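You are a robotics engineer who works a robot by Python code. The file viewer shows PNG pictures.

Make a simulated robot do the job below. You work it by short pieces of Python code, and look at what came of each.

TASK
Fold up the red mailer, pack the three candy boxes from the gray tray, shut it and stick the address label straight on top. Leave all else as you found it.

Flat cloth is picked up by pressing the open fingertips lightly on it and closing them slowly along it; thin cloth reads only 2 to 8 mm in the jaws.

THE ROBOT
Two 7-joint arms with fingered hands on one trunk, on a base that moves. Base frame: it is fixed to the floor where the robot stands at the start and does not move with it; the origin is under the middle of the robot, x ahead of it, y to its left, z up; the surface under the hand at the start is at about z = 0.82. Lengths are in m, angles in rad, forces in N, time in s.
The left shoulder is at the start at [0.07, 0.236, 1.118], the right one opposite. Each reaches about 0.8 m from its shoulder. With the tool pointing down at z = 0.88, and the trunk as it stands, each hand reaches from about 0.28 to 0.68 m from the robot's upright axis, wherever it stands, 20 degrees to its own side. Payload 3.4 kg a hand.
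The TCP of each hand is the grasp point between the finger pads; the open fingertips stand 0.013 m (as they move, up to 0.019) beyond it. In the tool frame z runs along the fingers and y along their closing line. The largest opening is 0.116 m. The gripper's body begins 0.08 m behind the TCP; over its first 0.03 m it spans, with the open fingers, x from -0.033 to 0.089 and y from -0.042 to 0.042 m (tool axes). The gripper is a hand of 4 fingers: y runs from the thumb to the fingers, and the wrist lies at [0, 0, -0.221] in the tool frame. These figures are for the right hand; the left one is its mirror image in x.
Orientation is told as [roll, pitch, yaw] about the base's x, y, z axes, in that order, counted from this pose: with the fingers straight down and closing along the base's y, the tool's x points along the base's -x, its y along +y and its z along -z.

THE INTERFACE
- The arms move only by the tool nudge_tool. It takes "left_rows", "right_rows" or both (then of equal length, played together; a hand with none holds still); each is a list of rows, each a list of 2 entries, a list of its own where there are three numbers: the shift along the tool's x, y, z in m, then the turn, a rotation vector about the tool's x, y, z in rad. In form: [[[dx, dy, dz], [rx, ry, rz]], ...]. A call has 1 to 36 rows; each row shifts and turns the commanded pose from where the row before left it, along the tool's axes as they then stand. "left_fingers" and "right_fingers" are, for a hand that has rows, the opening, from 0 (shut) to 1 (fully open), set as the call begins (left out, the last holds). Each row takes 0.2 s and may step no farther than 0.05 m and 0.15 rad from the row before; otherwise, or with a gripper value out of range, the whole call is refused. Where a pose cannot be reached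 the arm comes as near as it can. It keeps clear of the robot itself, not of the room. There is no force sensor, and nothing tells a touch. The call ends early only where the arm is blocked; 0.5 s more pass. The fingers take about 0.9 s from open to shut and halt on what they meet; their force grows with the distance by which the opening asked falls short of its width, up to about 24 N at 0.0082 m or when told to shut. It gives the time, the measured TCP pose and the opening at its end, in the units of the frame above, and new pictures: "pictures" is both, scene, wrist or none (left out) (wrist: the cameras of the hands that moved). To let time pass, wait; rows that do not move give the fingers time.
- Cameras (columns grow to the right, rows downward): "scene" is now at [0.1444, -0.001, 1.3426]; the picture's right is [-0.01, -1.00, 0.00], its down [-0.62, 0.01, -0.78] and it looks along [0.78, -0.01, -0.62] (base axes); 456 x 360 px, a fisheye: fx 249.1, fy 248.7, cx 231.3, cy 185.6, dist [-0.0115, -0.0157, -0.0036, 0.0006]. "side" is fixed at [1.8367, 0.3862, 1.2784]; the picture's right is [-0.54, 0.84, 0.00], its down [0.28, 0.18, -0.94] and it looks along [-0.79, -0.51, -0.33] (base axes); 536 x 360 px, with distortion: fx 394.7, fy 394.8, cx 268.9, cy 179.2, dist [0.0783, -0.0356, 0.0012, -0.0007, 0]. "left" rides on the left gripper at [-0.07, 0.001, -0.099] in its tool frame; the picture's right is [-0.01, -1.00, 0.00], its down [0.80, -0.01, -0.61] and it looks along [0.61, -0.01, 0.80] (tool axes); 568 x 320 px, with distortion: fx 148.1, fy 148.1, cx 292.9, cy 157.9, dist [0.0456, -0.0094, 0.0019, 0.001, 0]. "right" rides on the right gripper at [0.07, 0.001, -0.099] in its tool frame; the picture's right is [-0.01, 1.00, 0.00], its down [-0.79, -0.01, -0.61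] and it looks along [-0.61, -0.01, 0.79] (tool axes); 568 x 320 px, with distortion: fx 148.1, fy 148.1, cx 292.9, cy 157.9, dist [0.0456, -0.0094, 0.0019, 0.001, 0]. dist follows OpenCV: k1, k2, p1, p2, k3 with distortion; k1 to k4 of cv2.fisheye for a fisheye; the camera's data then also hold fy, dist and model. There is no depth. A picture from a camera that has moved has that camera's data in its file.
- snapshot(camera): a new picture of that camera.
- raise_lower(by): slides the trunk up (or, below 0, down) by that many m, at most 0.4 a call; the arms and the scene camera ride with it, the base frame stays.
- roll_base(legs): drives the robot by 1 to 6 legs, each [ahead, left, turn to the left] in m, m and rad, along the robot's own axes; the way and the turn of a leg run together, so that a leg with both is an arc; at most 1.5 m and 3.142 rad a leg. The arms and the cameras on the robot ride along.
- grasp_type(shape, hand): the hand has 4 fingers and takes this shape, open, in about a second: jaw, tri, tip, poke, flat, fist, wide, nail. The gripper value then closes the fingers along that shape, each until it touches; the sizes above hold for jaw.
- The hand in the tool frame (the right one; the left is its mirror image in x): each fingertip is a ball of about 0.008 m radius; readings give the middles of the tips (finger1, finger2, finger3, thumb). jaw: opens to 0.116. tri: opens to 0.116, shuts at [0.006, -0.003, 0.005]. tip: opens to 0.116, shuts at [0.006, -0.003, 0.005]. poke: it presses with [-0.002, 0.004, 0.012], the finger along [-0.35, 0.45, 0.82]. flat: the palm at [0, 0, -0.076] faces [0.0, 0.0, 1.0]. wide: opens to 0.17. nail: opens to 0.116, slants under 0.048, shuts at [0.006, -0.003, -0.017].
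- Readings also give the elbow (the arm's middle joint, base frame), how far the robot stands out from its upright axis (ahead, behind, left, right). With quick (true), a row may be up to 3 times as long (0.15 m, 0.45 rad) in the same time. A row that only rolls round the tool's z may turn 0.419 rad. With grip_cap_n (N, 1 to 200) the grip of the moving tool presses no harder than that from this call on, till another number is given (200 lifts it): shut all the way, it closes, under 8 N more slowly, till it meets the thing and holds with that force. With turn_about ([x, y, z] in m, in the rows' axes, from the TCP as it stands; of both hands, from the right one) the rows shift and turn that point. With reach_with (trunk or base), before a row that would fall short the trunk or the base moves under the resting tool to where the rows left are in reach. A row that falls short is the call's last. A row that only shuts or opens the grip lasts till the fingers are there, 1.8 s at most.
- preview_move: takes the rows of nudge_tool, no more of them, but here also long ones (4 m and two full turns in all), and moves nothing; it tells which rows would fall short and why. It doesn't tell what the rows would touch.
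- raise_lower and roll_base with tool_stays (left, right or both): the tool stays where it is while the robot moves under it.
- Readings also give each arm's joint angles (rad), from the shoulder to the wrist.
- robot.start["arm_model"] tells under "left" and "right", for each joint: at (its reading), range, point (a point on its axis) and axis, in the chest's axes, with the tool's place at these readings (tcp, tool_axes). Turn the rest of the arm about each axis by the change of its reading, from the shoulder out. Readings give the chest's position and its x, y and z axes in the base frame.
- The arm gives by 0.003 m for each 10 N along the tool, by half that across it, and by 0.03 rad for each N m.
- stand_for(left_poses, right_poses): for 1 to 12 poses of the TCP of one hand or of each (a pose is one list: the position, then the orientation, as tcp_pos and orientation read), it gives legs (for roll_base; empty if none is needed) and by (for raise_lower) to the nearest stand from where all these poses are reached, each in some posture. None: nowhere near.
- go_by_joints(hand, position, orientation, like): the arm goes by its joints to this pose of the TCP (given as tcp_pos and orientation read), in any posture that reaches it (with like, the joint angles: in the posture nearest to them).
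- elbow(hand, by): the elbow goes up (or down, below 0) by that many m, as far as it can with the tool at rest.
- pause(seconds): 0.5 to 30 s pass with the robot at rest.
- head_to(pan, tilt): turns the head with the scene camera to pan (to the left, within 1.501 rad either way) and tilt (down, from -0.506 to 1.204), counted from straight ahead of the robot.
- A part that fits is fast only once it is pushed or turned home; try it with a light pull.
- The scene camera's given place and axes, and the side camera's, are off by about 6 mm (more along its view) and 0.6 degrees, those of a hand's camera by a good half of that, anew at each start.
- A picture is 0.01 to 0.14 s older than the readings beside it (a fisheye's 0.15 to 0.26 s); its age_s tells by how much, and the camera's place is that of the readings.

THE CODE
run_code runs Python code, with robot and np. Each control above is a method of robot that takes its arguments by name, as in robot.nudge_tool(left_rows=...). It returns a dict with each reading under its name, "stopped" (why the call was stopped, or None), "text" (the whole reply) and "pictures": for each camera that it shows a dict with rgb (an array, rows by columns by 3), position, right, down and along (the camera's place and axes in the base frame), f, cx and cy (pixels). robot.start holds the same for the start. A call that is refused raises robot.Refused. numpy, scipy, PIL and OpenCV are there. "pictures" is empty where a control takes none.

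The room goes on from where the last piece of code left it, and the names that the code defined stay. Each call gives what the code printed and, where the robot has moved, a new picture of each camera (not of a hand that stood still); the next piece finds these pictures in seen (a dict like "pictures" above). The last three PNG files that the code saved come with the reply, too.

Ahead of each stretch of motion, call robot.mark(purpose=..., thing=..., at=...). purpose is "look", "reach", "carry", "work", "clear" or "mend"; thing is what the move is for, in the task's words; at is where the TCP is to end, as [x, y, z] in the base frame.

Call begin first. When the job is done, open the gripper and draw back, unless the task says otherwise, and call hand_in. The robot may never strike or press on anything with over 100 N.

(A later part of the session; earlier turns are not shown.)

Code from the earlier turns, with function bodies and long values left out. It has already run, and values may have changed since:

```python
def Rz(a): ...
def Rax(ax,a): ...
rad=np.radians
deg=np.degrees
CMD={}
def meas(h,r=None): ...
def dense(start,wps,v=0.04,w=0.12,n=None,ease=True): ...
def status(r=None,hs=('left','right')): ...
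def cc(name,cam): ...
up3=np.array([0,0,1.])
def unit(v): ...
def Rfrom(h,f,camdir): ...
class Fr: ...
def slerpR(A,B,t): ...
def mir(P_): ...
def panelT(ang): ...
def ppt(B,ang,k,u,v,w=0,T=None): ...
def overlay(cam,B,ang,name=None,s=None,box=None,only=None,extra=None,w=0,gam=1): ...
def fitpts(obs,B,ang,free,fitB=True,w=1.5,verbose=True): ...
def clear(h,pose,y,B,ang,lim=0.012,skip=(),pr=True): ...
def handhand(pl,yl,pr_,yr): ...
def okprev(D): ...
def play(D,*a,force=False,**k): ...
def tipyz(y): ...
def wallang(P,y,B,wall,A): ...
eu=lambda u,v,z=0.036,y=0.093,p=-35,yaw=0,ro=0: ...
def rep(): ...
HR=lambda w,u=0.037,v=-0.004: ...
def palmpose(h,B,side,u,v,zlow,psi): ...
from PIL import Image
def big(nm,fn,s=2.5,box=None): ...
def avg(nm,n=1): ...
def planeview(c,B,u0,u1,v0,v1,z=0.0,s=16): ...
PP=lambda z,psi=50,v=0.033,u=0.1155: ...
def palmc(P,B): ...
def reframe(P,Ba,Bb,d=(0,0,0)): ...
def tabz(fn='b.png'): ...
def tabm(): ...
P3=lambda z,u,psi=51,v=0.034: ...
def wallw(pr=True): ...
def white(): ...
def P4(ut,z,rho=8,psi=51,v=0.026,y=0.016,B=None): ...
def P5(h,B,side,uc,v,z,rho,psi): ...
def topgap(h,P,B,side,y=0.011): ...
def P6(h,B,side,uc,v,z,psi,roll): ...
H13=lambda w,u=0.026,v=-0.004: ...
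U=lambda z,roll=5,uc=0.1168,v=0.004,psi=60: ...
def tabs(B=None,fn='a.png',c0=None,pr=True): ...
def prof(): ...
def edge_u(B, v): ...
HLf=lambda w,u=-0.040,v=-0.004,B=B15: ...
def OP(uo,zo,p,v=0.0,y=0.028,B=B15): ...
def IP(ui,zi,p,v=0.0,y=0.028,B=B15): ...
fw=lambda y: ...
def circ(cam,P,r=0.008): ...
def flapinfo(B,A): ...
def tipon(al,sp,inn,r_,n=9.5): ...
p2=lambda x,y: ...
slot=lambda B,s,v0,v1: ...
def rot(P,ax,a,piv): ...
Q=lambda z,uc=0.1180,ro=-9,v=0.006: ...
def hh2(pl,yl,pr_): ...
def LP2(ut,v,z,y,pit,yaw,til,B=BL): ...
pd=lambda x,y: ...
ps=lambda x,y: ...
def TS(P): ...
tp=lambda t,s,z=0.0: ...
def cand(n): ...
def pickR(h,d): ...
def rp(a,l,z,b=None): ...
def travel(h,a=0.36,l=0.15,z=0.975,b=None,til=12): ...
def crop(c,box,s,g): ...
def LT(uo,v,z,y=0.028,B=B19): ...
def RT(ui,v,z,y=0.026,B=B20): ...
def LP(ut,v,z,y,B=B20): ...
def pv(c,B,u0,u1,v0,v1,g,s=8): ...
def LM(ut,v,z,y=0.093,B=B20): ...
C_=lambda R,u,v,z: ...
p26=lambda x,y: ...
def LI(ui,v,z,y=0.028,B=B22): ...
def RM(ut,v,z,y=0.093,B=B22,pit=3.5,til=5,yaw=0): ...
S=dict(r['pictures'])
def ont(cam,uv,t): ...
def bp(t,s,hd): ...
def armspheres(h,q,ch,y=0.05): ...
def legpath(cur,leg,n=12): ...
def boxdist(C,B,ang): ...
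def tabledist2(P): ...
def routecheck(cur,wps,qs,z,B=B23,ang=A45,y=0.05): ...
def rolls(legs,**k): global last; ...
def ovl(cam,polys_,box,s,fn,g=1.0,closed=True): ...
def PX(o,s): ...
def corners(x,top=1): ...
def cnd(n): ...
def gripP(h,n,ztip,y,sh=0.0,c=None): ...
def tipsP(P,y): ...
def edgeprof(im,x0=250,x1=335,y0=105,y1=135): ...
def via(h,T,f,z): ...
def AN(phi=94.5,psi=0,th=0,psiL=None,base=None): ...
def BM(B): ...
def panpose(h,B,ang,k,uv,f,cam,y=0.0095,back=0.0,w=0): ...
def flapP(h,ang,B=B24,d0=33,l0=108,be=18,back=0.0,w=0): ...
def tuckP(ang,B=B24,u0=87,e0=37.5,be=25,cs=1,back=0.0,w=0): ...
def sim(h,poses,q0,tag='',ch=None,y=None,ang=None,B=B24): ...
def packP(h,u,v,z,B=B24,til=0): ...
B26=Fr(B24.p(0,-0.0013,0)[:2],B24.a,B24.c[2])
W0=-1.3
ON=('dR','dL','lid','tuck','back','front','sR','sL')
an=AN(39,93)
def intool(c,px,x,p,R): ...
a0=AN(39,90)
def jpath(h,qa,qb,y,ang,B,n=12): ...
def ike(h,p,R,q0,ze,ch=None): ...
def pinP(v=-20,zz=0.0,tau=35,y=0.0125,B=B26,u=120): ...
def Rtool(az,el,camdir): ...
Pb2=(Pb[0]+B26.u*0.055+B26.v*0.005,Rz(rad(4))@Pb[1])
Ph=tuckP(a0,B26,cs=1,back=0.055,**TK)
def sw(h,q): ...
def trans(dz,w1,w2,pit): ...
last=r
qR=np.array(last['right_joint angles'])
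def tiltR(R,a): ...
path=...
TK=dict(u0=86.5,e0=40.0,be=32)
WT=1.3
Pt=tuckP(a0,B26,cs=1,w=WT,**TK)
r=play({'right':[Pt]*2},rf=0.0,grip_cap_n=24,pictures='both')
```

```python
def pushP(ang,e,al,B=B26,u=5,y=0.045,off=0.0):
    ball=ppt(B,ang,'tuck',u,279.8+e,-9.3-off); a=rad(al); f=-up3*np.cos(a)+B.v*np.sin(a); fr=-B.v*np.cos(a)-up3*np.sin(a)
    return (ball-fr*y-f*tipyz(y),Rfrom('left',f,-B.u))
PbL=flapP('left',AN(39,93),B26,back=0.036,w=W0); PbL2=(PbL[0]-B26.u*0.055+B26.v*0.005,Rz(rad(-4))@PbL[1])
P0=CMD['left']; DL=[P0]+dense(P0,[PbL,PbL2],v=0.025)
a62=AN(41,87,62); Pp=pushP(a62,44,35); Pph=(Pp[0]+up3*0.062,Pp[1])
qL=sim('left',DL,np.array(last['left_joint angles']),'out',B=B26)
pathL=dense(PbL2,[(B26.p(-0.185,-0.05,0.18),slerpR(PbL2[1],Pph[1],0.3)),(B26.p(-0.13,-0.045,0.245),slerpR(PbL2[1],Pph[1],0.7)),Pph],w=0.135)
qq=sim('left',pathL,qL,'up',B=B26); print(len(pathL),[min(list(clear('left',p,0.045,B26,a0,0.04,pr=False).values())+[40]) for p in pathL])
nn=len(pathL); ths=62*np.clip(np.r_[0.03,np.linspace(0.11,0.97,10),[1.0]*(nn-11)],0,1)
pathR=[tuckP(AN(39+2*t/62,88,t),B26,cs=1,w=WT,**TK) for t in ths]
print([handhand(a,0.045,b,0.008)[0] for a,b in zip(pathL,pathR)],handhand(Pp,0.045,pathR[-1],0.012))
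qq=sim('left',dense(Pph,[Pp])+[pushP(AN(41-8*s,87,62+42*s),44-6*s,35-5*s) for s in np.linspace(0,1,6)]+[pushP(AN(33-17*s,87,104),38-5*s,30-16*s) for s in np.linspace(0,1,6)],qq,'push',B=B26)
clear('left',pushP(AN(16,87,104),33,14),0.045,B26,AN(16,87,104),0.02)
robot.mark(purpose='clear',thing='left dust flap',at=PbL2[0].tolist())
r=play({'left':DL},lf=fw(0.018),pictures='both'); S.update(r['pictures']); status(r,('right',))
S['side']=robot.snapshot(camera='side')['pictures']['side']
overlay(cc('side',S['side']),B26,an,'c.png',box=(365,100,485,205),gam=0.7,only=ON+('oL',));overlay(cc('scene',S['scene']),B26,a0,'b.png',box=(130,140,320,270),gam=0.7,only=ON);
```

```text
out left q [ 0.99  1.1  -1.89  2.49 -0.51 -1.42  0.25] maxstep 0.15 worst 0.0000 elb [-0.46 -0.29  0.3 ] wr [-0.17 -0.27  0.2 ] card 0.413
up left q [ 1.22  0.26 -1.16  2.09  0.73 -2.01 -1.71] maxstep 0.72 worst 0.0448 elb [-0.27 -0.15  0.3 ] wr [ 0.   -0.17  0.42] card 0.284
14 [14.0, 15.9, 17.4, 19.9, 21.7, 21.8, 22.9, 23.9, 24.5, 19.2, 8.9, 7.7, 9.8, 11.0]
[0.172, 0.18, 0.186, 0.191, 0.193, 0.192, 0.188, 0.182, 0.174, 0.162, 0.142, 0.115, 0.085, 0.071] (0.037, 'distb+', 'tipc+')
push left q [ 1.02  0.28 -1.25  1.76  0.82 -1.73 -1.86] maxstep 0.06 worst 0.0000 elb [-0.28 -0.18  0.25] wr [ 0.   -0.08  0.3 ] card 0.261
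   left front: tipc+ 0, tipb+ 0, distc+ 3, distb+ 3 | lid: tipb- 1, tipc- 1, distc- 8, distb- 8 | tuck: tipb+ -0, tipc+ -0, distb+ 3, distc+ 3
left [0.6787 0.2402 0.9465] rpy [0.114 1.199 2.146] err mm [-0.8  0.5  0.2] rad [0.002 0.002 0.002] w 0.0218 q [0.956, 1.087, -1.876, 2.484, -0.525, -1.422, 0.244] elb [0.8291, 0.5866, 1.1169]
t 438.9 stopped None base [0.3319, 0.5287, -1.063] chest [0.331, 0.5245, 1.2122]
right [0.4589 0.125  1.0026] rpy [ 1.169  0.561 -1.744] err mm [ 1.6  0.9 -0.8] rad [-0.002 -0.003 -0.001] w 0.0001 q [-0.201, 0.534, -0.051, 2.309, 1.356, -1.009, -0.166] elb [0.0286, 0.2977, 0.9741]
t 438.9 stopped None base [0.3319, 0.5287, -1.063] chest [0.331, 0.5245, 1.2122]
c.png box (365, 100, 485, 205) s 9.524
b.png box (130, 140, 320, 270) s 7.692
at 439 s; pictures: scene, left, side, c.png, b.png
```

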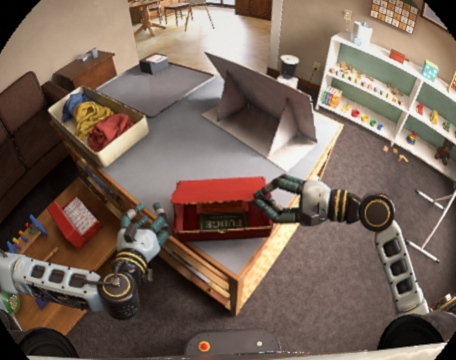

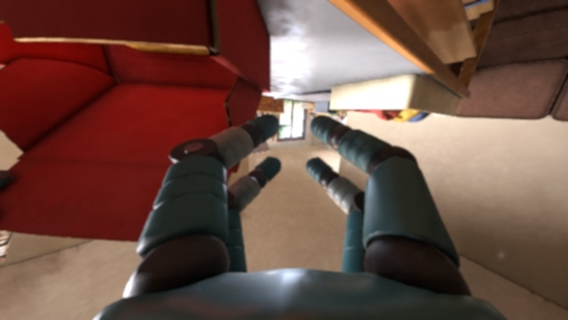

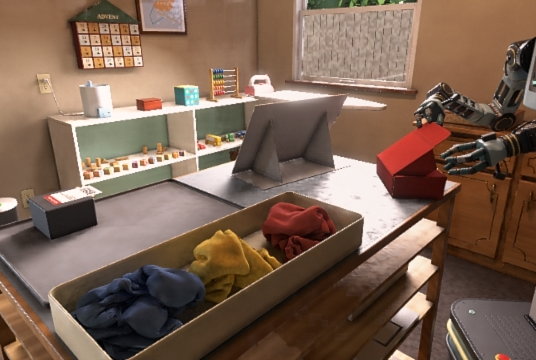

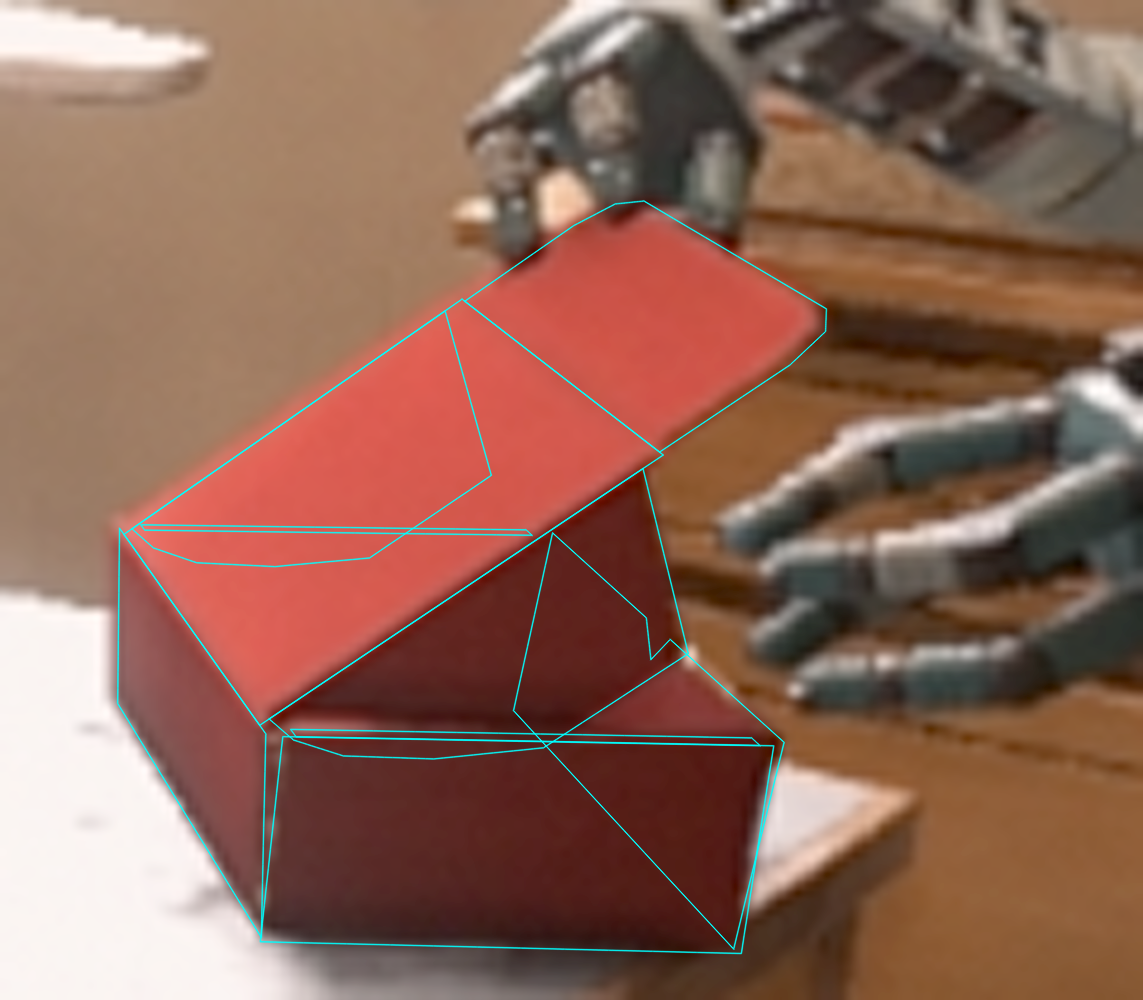

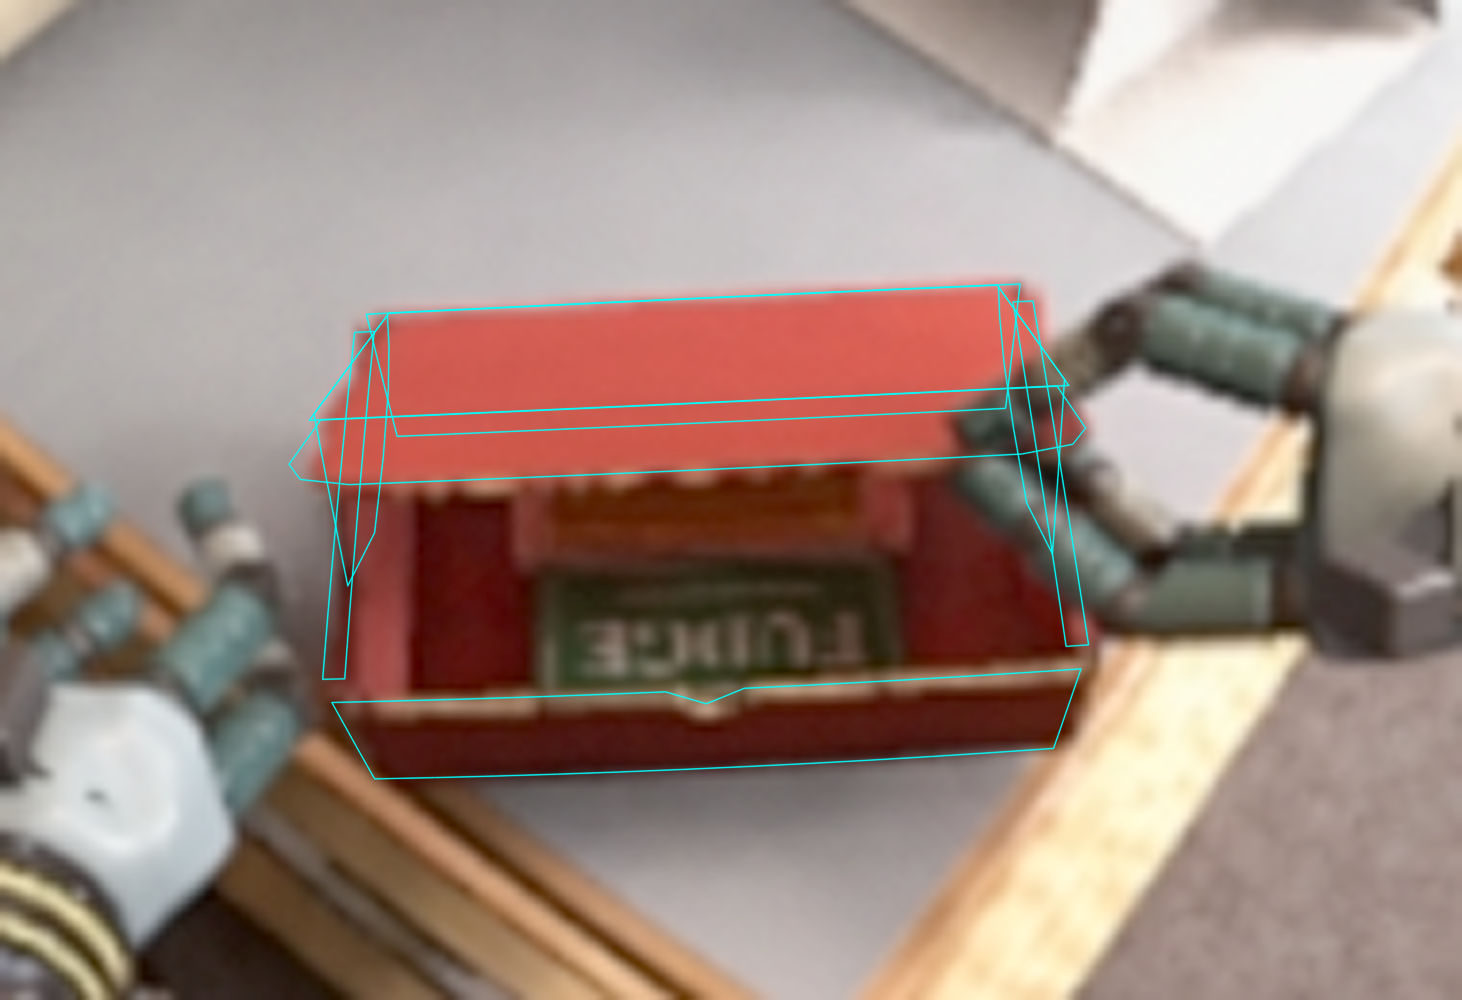

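```python
B27=Fr(B26.p(0.0015,0,0)[:2],B26.a,B26.c[2])
Pp=pushP(a62,44,30,B27); Pside=(Pp[0]-B26.u*0.17+up3*0.035+B26.v*0.01,Pp[1])
pathL=dense(CMD['left'],[(B26.p(-0.18,-0.015,0.14),slerpR(PbL2[1],Pside[1],0.25)),(B26.p(-0.178,-0.005,0.18),slerpR(PbL2[1],Pside[1],0.65)),Pside],w=0.135)
qq=sim('left',pathL,np.array(last['left_joint angles']),'up',B=B26); print(len(pathL),[min(list(clear('left',p,0.045,B27,a0,0.04,pr=False).values())+[40]) for p in pathL])
nn=len(pathL); ths=62*np.clip(np.r_[0.03,np.linspace(0.11,0.97,11),[1.0]*(nn-12)],0,1)
pathR=[tuckP(AN(39+2*t/62,88,t),B26,cs=1,w=WT,**TK) for t in ths]
robot.mark(purpose='work',thing='tuck',at=pathR[-1][0].tolist())
r=play({'left':pathL,'right':pathR},lf=fw(0.045),pictures='both'); S.update(r['pictures']); print(r['right_fingertips'],r['left_fingertips'])
S['side']=robot.snapshot(camera='side')['pictures']['side']
overlay(cc('side',S['side']),B27,a62,'c.png',box=(365,100,485,205),gam=0.7,only=ON+('oL',));overlay(cc('scene',S['scene']),B27,a62,'b.png',box=(130,140,320,270),gam=0.7,only=ON)
overlay(cc('left',S['left']),B27,a62,'a.png',box=(130,40,430,260),gam=0.7,only=ON);
```

```text
up left q [ 1.79  1.02 -1.72  2.33  1.17 -1.39 -1.78] maxstep 0.2 worst 0.0000 elb [-0.45 -0.25  0.42] wr [-0.16 -0.14  0.4 ] card 0.396
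14 [7.8, 9.5, 12.6, 13.2, 13.6, 15.0, 17.3, 20.3, 24.0, 27.4, 30.8, 31.7, 32.3, 32.8]
left [0.6959 0.2112 1.0362] rpy [-0.524 -0.001  0.5  ] err mm [-1.1 -1.2 -0.5] rad [ 0.    -0.001 -0.003] w 0.073 q [1.831, 1.011, -1.777, 2.346, 1.161, -1.368, -1.756] elb [0.8412, 0.5388, 1.2453]
right [0.4566 0.1258 0.9656] rpy [ 1.774 -0.296 -1.657] err mm [ 0.3 -0.2 -0.3] rad [ 0.013 -0.004  0.001] w 0.0001 q [-0.38, 0.145, 0.024, 1.951, 1.944, -1.021, -1.997] elb [0.0897, 0.3997, 0.9476]
t 442.7 stopped None base [0.3319, 0.5287, -1.063] chest [0.3312, 0.5242, 1.2121]
[[0.0189, 0.0091, 0.0038], [-0.0194, 0.0066, 0.0041], [-0.0196, -0.0068, 0.0039], [0.0194, -0.0032, 0.0035]] [[-0.0192, 0.0453, 0.0054], [0.0194, 0.0446, 0.005], [0.0189, -0.0455, 0.0043], [-0.0185, -0.0453, 0.0035]]
c.png box (365, 100, 485, 205) s 9.524
b.png box (130, 140, 320, 270) s 7.692
a.png box (130, 40, 430, 260) s 4.545
at 443 s; pictures: scene, right, left, side, c.png, b.png, a.png
```

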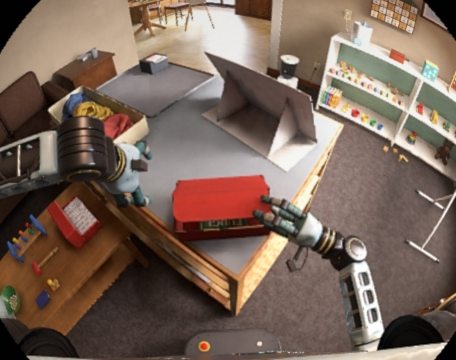

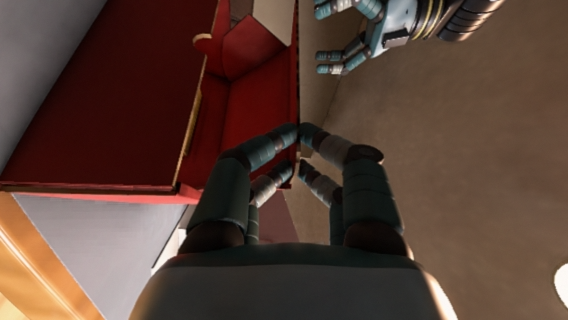

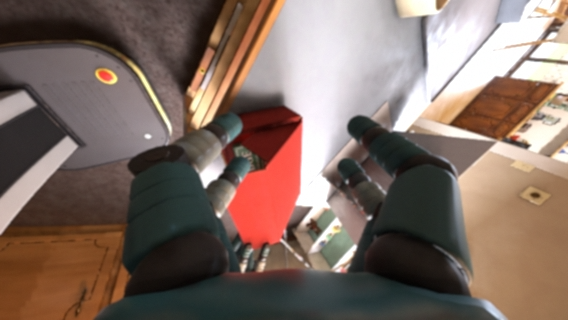

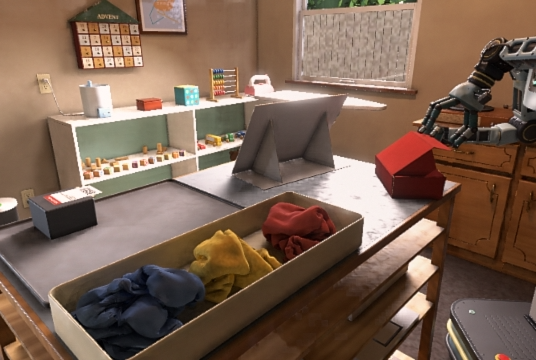

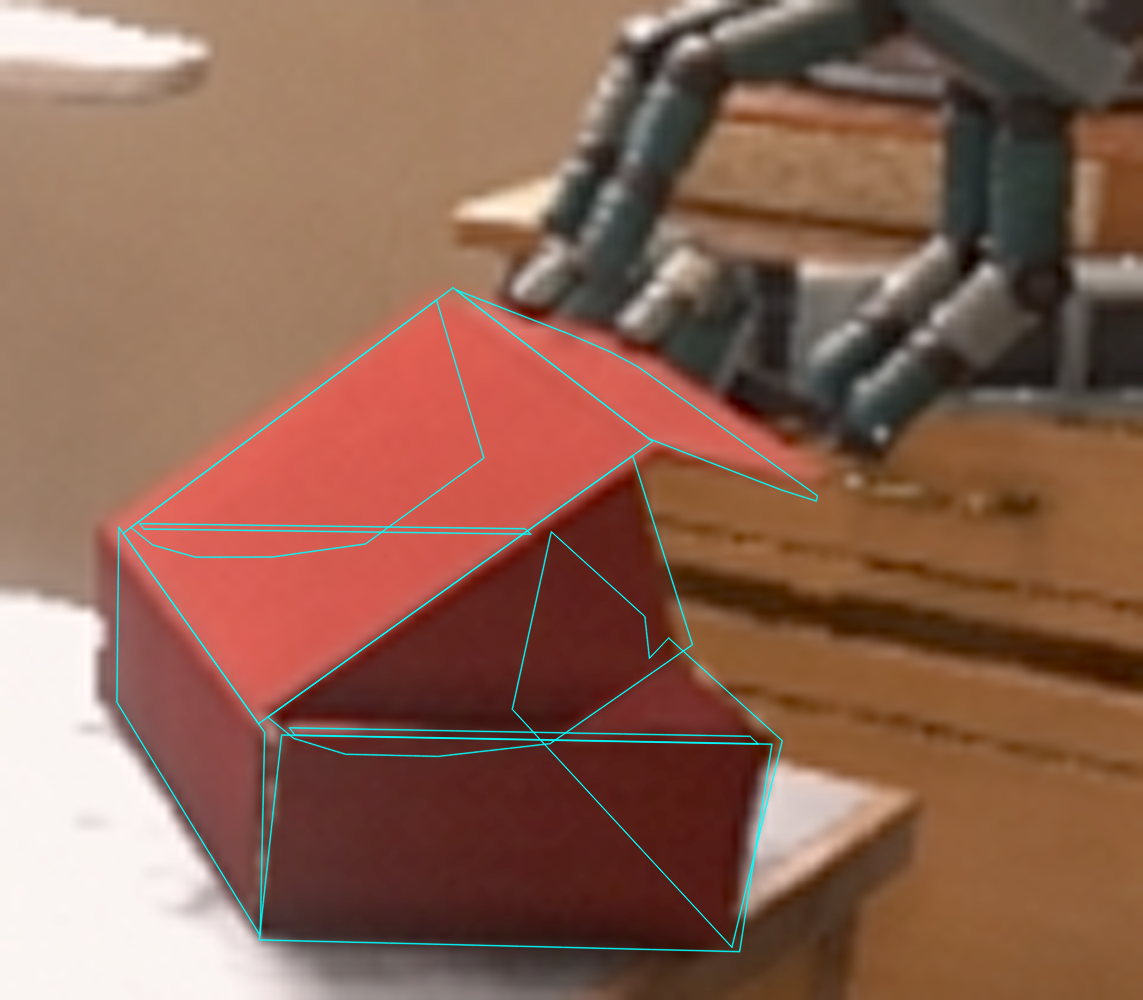

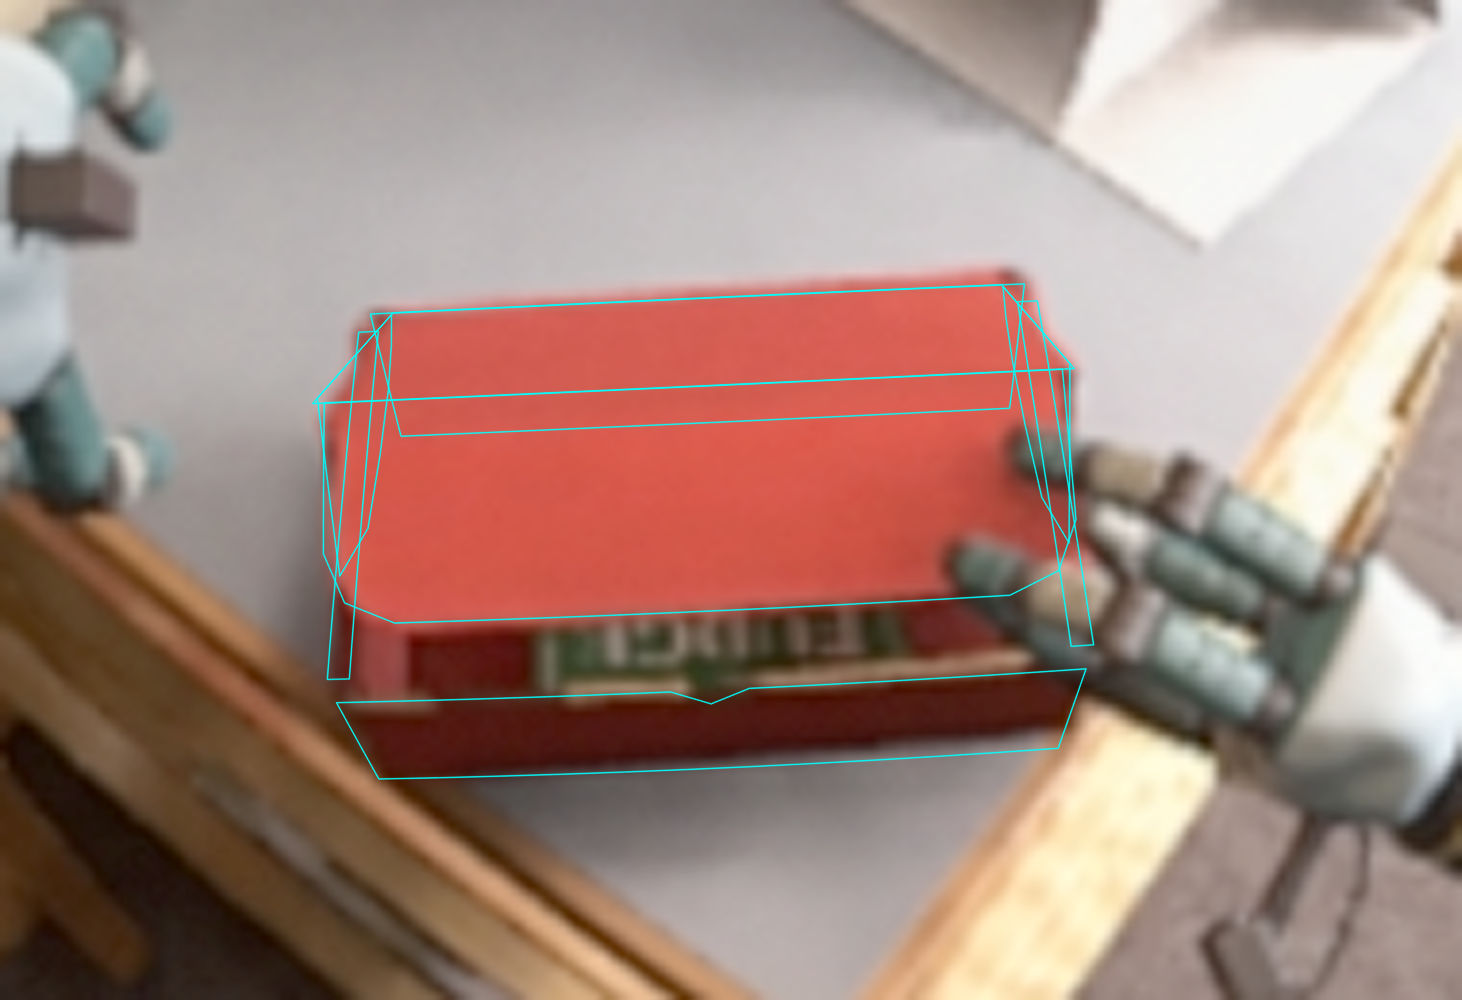

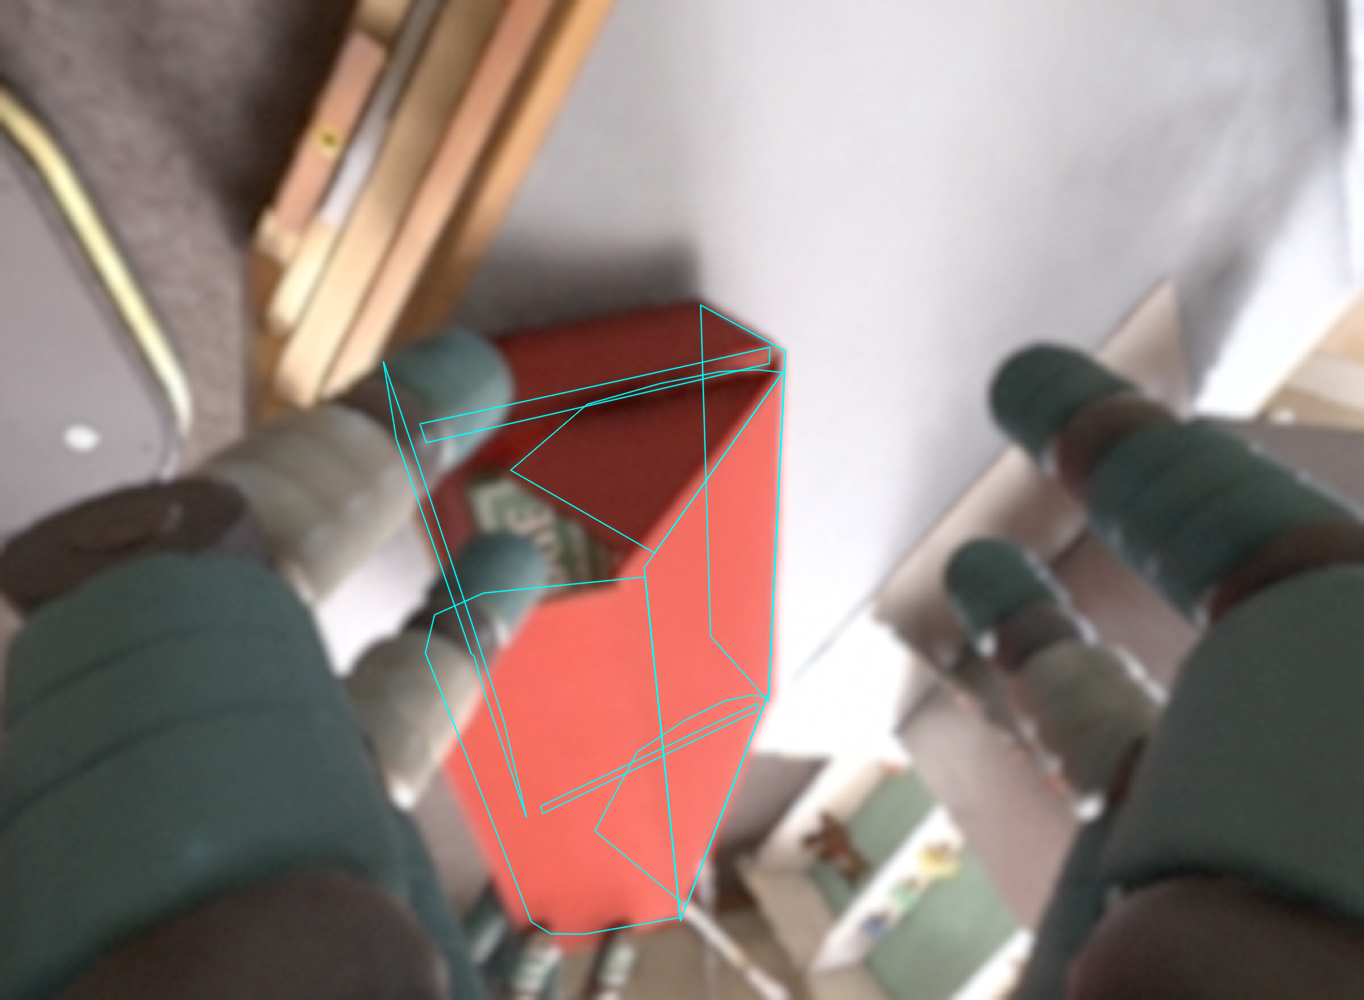

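```python
S['t62R']=S['right']; S['t62L']=S['left']; S['t62S']=S['scene']; S['t62side']=S['side']
overlay(cc('right',S['right']),B27,a62,'a.png',box=(0,0,360,240),gam=0.55,only=ON+('oR',),s=4)
Image.fromarray(crop(S['right'],(0,0,360,240),4,1.8)).save('b.png')
Image.fromarray(crop(S['scene'],(160,165,290,250),11,1.3)).save('c.png')
```

```text
a.png box (0, 0, 360, 240) s 4
at 443 s; pictures: a.png, b.png, c.png
```

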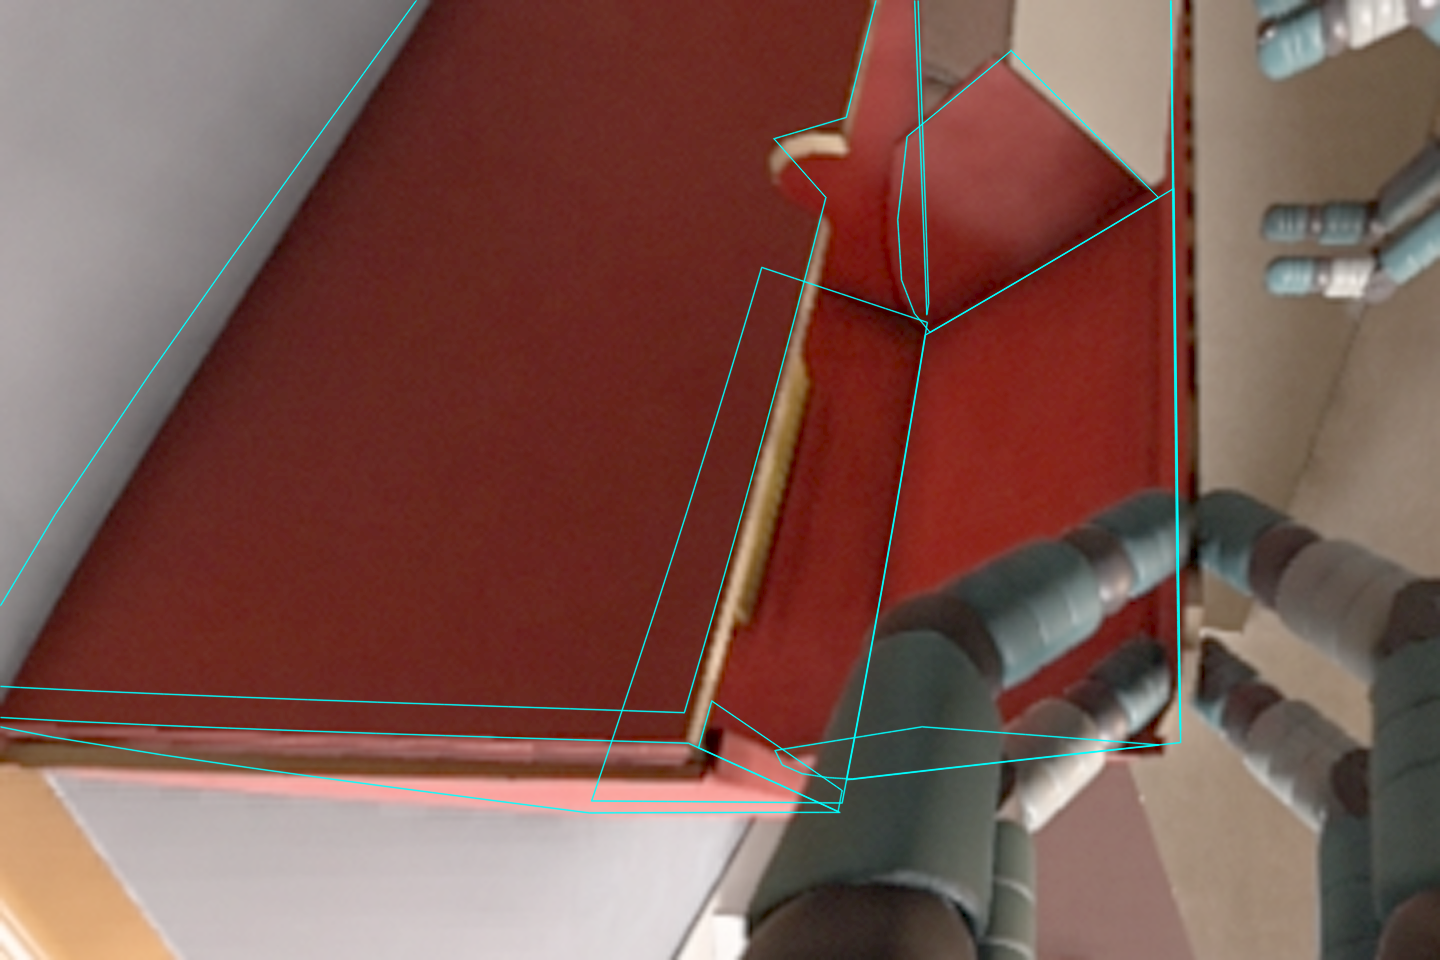

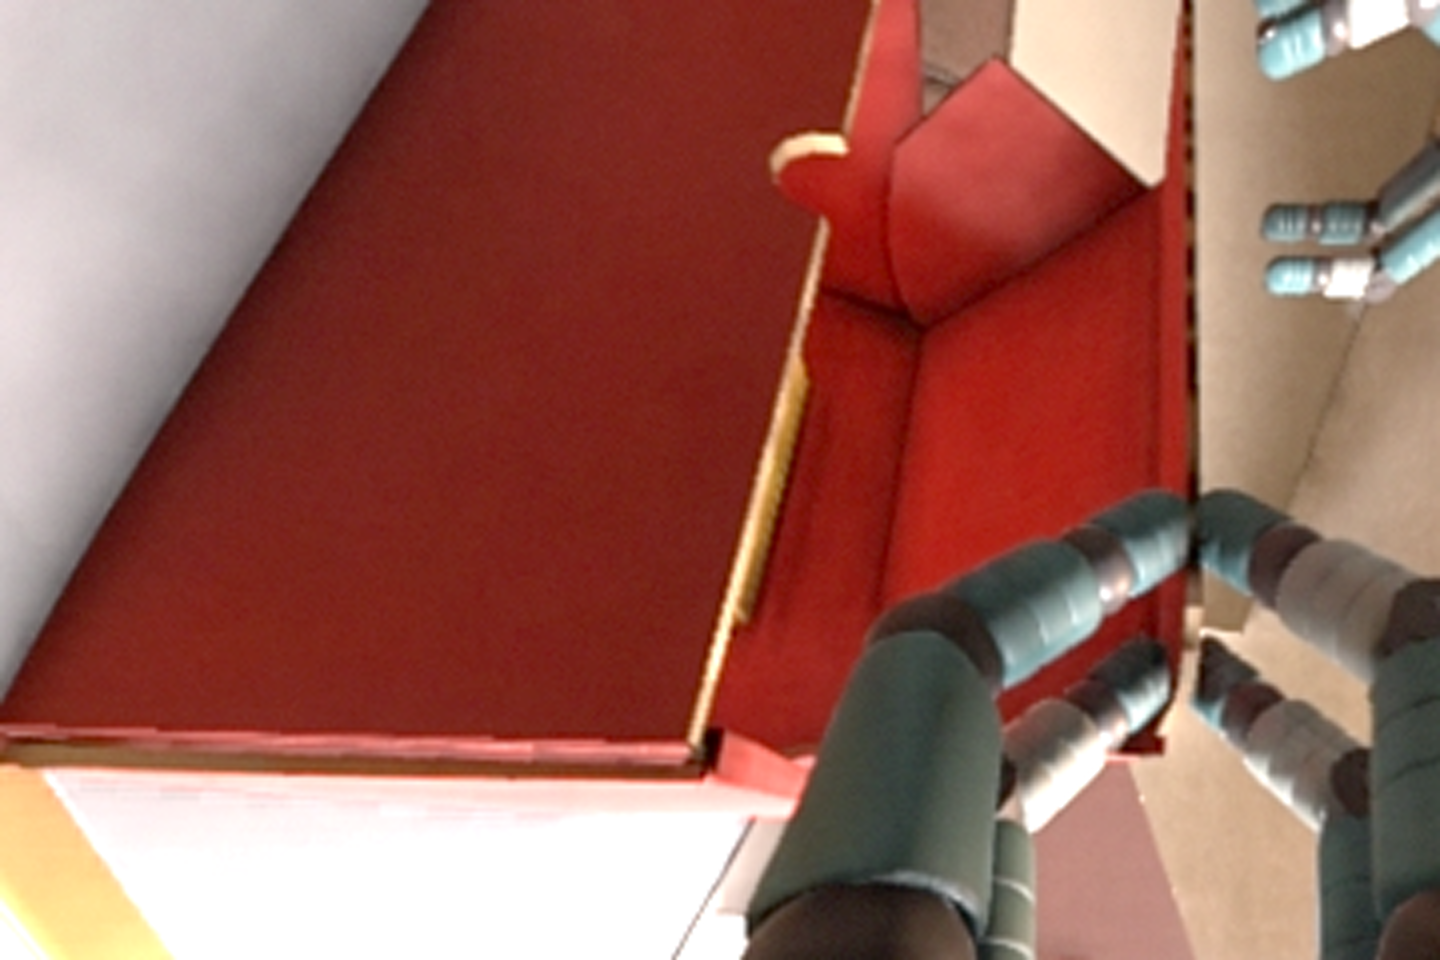

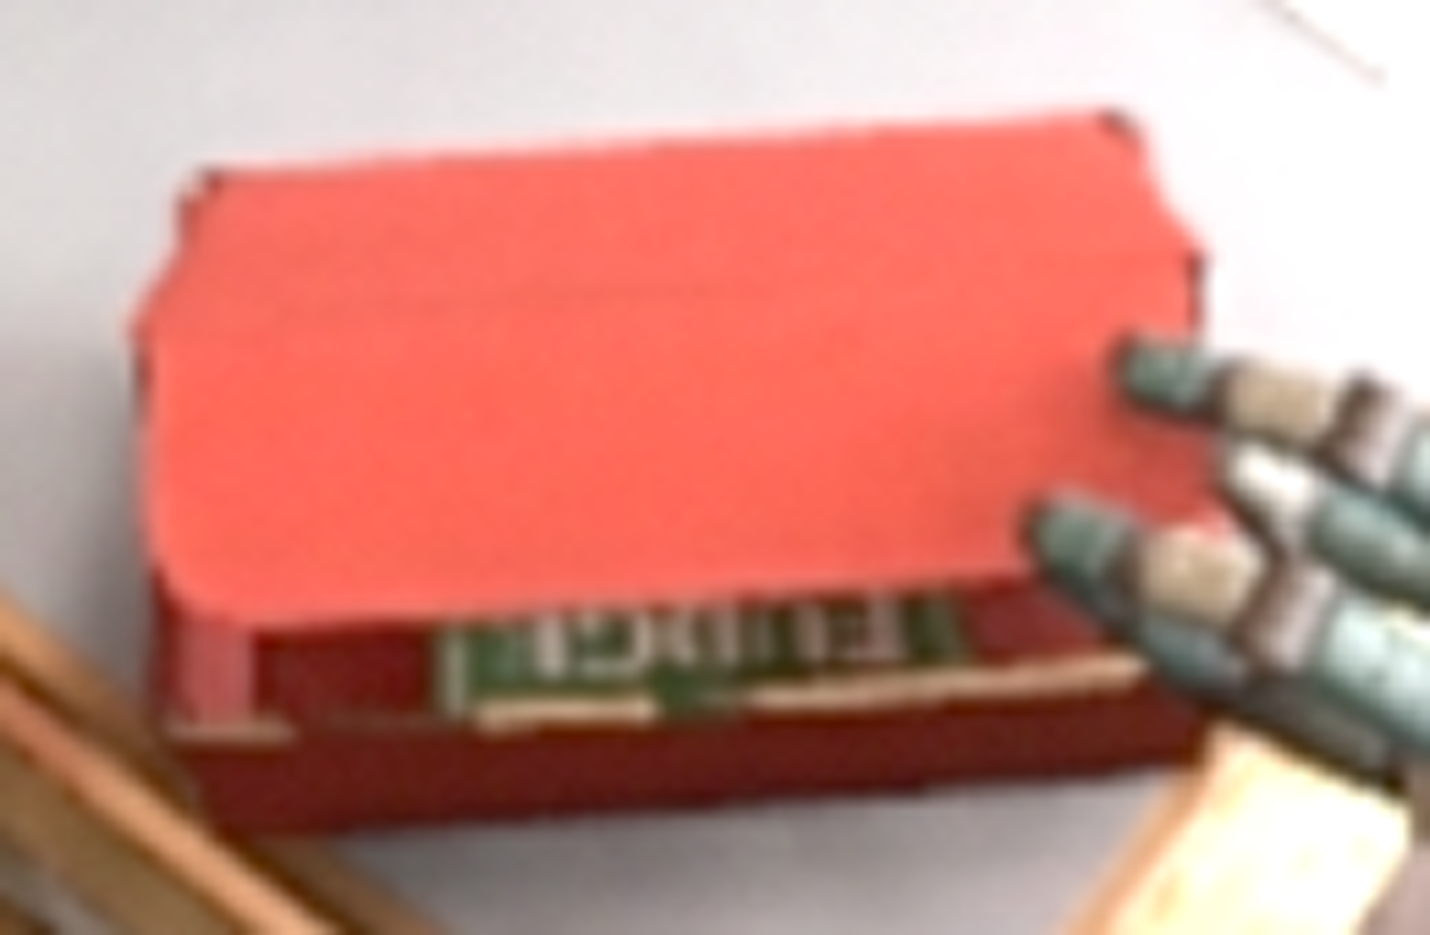

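```python
cR=cc('right',S['t62R']); cS=cc('scene',S['t62S']); cD=cc('side',S['t62side'])
q4=PX((0,0),4); q11=PX((160,165),11); qs_=PX((365,100),9.524)
sd=lambda x,y: qs_(x+4,y+5)
obs=[(cR,'front',(115.6,-140,-1.5),q4(690,742)),(cR,'front',(12,-140,-1.5),q4(820,216)),(cR,'front',(-12,-140,-1.5),q4(843,135)),
 (cR,'dL',(-167.5,253,1.5),q4(1003,57)),(cR,'dL',(-109,272.5,1.5),q4(1147,188)),(cR,'lid',(-106,141,1.5),q4(918,328)),(cR,'lid',(107.4,279.8,0),q4(1165,752)),
 (cS,'back',(-115.6,139.6,-1.5),q11(197,174)),(cS,'back',(115.6,139.6,-1.5),q11(1130,110)),(cS,'lid',(-108,279.8,-1.5),q11(132,328)),(cS,'lid',(108,279.8,-1.5),q11(1205,250)),(cS,'tuck',(-84,343,0),q11(245,625)),
 (cD,'lid',(-107.4,279.8,0),sd(655,449)),(cD,'tuck',(-97,338,0),sd(829,468)),(cD,'dL',(-167.5,253,0),sd(697,678)),(cD,'back',(115.6,139.6,-1.5),sd(98,525)),(cD,'lid',(107.4,279.8,-1.5),sd(450,286))]
B28,A47=fitpts(obs,B27,a62,['lid','tuck','back','front']); print(B27.inv(B28.c).round(4),deg(B28.a-B27.a),'phi',180-A47['back']-A47['lid'])
pR_,RR_=meas('right'); tp_=np.array([pR_+RR_@np.array(t) for t in last['right_fingertips']])
T=panelT(A47); print(((B28.inv(tp_)-T['tuck'][1])@T['tuck'][0]*1000).round(1))
clear('right',meas('right'),0.0075,B28,A47,0.02,skip=('tuck',))
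overlay(cR,B28,A47,'a.png',box=(0,0,360,240),gam=0.55,only=ON+('oR',),s=4); overlay(cD,B28,A47,'c.png',box=(365,100,485,205),gam=0.7,only=ON+('oL',));
```

```text
c [0.5643 0.1079 0.8235] a -149.8 {'lid': np.float64(56.9), 'tuck': np.float64(49.6), 'back': np.float64(83.9), 'front': np.float64(87.5)} res [[-0.4, -0.1], [1.1, 0.3], [0.3, -0.4], [-1.7, -2.2], [0.4, 0.5], [1.3, 1.2], [0.0, -0.2], [0.2, -0.3], [-0.0, 0.1], [-0.5, -1.0], [1.0, -0.4], [-0.0, -0.4], [-0.1, -0.4], [0.4, 0.3], [-1.1, -3.0], [-0.2, -0.3], [-1.3, 0.2]]
[0.0016 0.0005 0.    ] 1.3625909442747814 phi 39.20021559812301
[[ 70.6 336.1  -1.1]
 [ 91.4 304.1  -4.2]
 [ 91.7 301.6   8.9]
 [ 70.5 334.5  11.1]]
   right front: distc- 18, proxc- 19 | lid: tipb- 15, tipb+ 16, distb- 19 | dR: distb- 7, proxb- 16, tipb- 17
a.png box (0, 0, 360, 240) s 4
c.png box (365, 100, 485, 205) s 9.524
at 443 s; pictures: a.png, c.png
```

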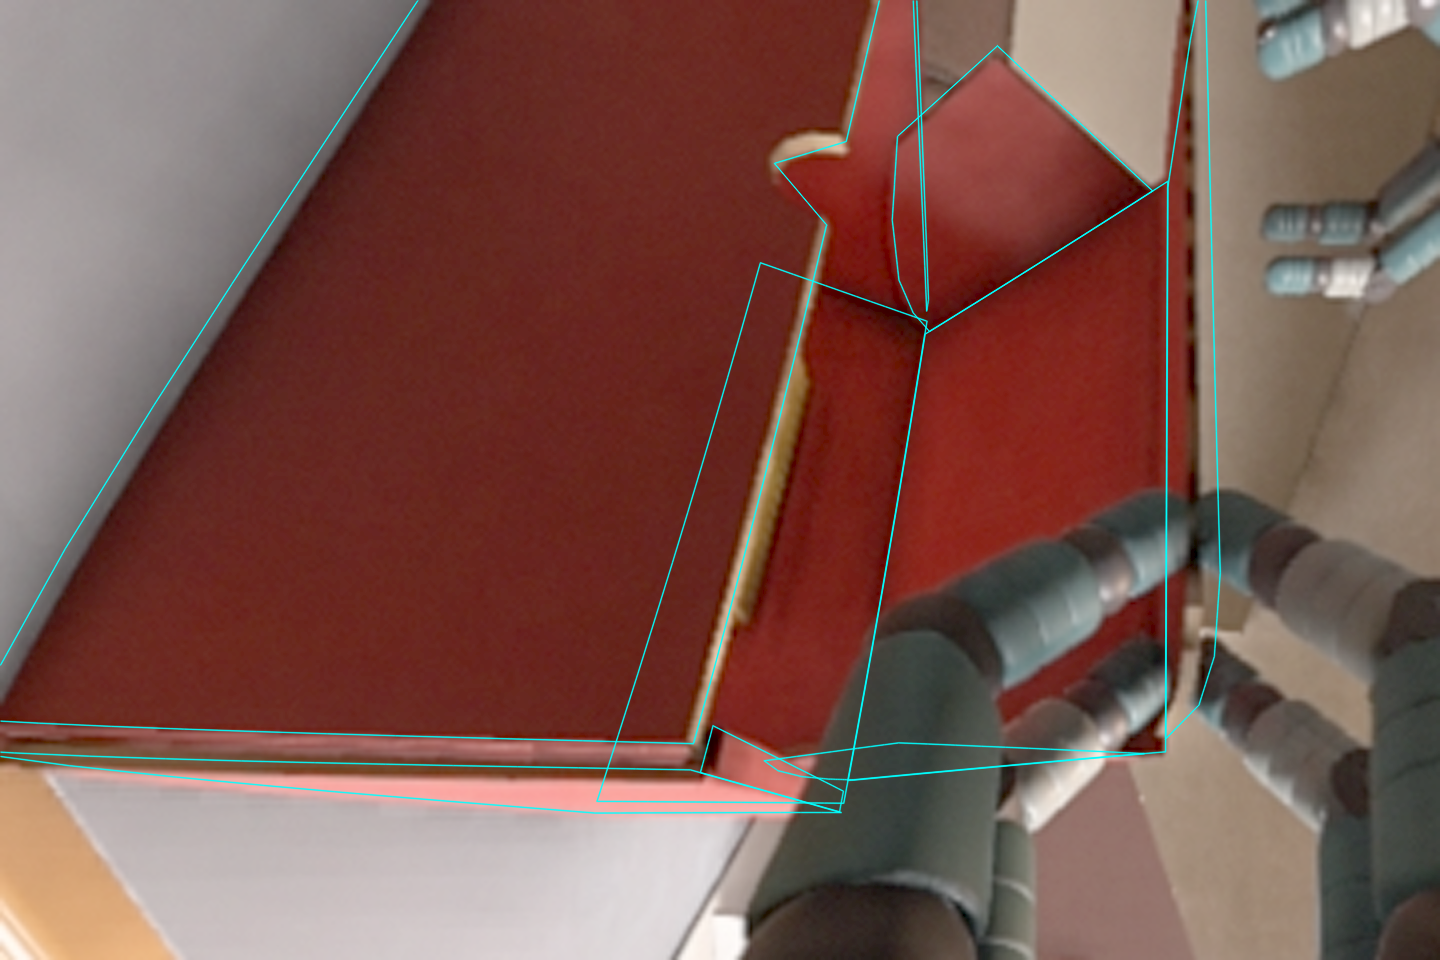

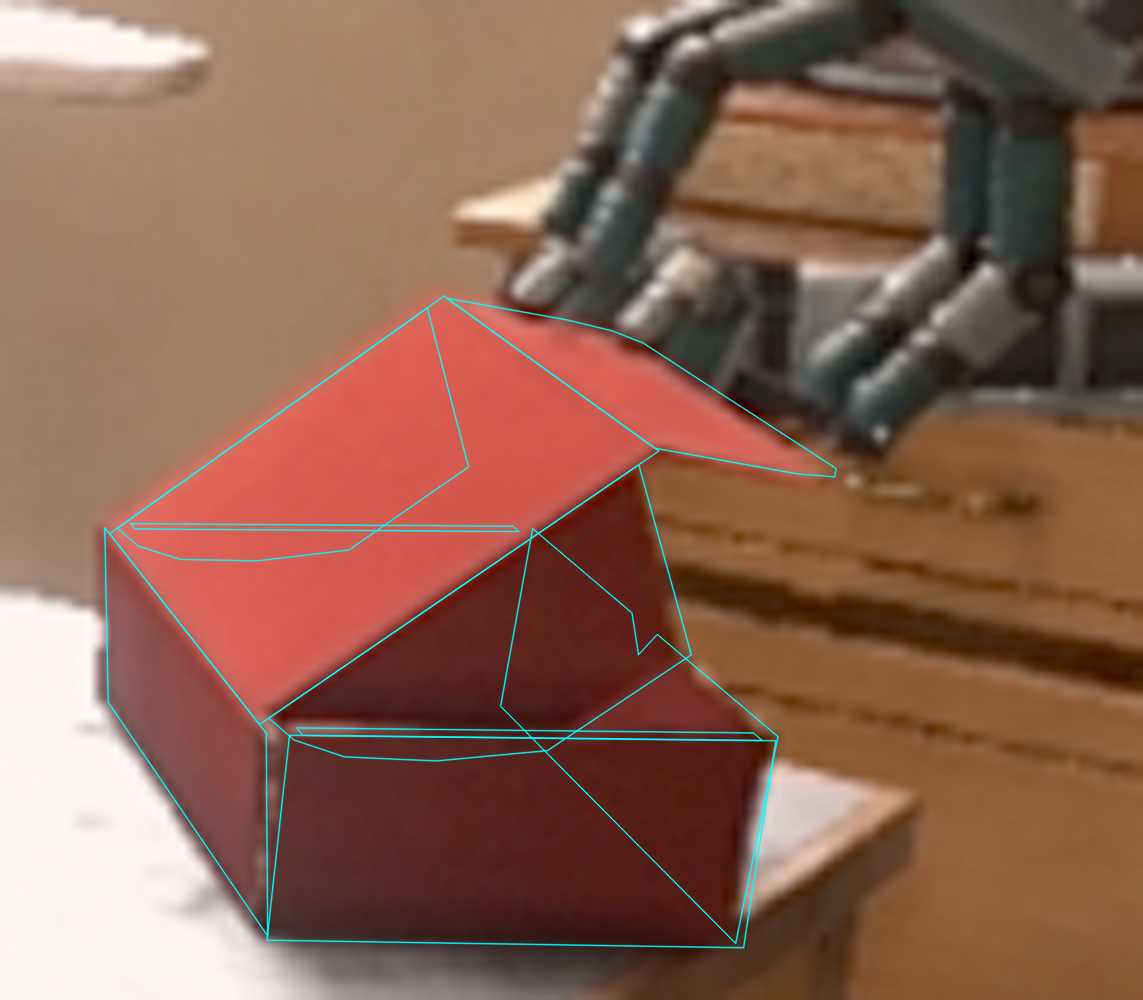

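```python
AB=dict(A47); AB['front']=86.0
def AM2(phi,th,psi=87): return AN(phi,psi,th,base=AB)
a54=AM2(39.2,53.5)
Pp=pushP(a54,44,30,B28,u=5)
pathL=dense(CMD['left'],[(Pp[0]-B28.u*0.06+up3*0.03,Pp[1]),(Pp[0]-B28.u*0.005+up3*0.018,Pp[1]),(Pp[0]+up3*0.004,Pp[1])],v=0.03)
print(len(pathL),[min(list(clear('left',p,0.045,B28,a54,0.04,pr=False).values())+[40]) for p in pathL],handhand(Pp,0.045,CMD['right'],0.014))
robot.mark(purpose='reach',thing='tuck',at=Pp[0].tolist())
r=play({'left':pathL},pictures='both'); S.update(r['pictures']); S['right']=robot.snapshot(camera='right')['pictures']['right']; S['side']=robot.snapshot(camera='side')['pictures']['side']
def ballsIn(h,B,ang,k):
    p,R=meas(h); t=np.array([p+R@np.array(x) for x in last[h+'_fingertips']]); T=panelT(ang); return ((B.inv(t)-T[k][1])@T[k][0]*1000).round(1)
print(ballsIn('left',B28,a54,'tuck'))
Image.fromarray(crop(S['right'],(240,0,400,200),5,1.6)).save('a.png'); overlay(cc('side',S['side']),B28,a54,'c.png',box=(365,100,485,205),gam=0.7,only=ON+('oL',)); overlay(cc('left',S['left']),B28,a54,'b.png',box=(100,0,450,260),gam=0.8,only=ON);
```

```text
8 [40, 30.2, 30.0, 29.5, 28.6, 24.7, 16.4, 3.7] (0.032, 'distb+', 'tipc+')
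left [0.5404 0.1371 1.0062] rpy [-0.523  0.001  0.527] err mm [-0.3 -1.6 -1.2] rad [ 0.     0.001 -0.   ] w 0.073 q [1.733, 0.312, -1.749, 2.025, 1.134, -1.482, -1.356] elb [0.7478, 0.3737, 1.2439]
t 444.9 stopped None base [0.3319, 0.5287, -1.063] chest [0.3314, 0.5247, 1.2126]
[[-13.2 322.1 -11.2]
 [ 25.4 321.5 -11.9]
 [ 24.9 235.  -36.9]
 [-12.5 235.4 -37.5]]
c.png box (365, 100, 485, 205) s 9.524
b.png box (100, 0, 450, 260) s 3.846
at 445 s; pictures: scene, left, side, a.png, c.png, b.png
```

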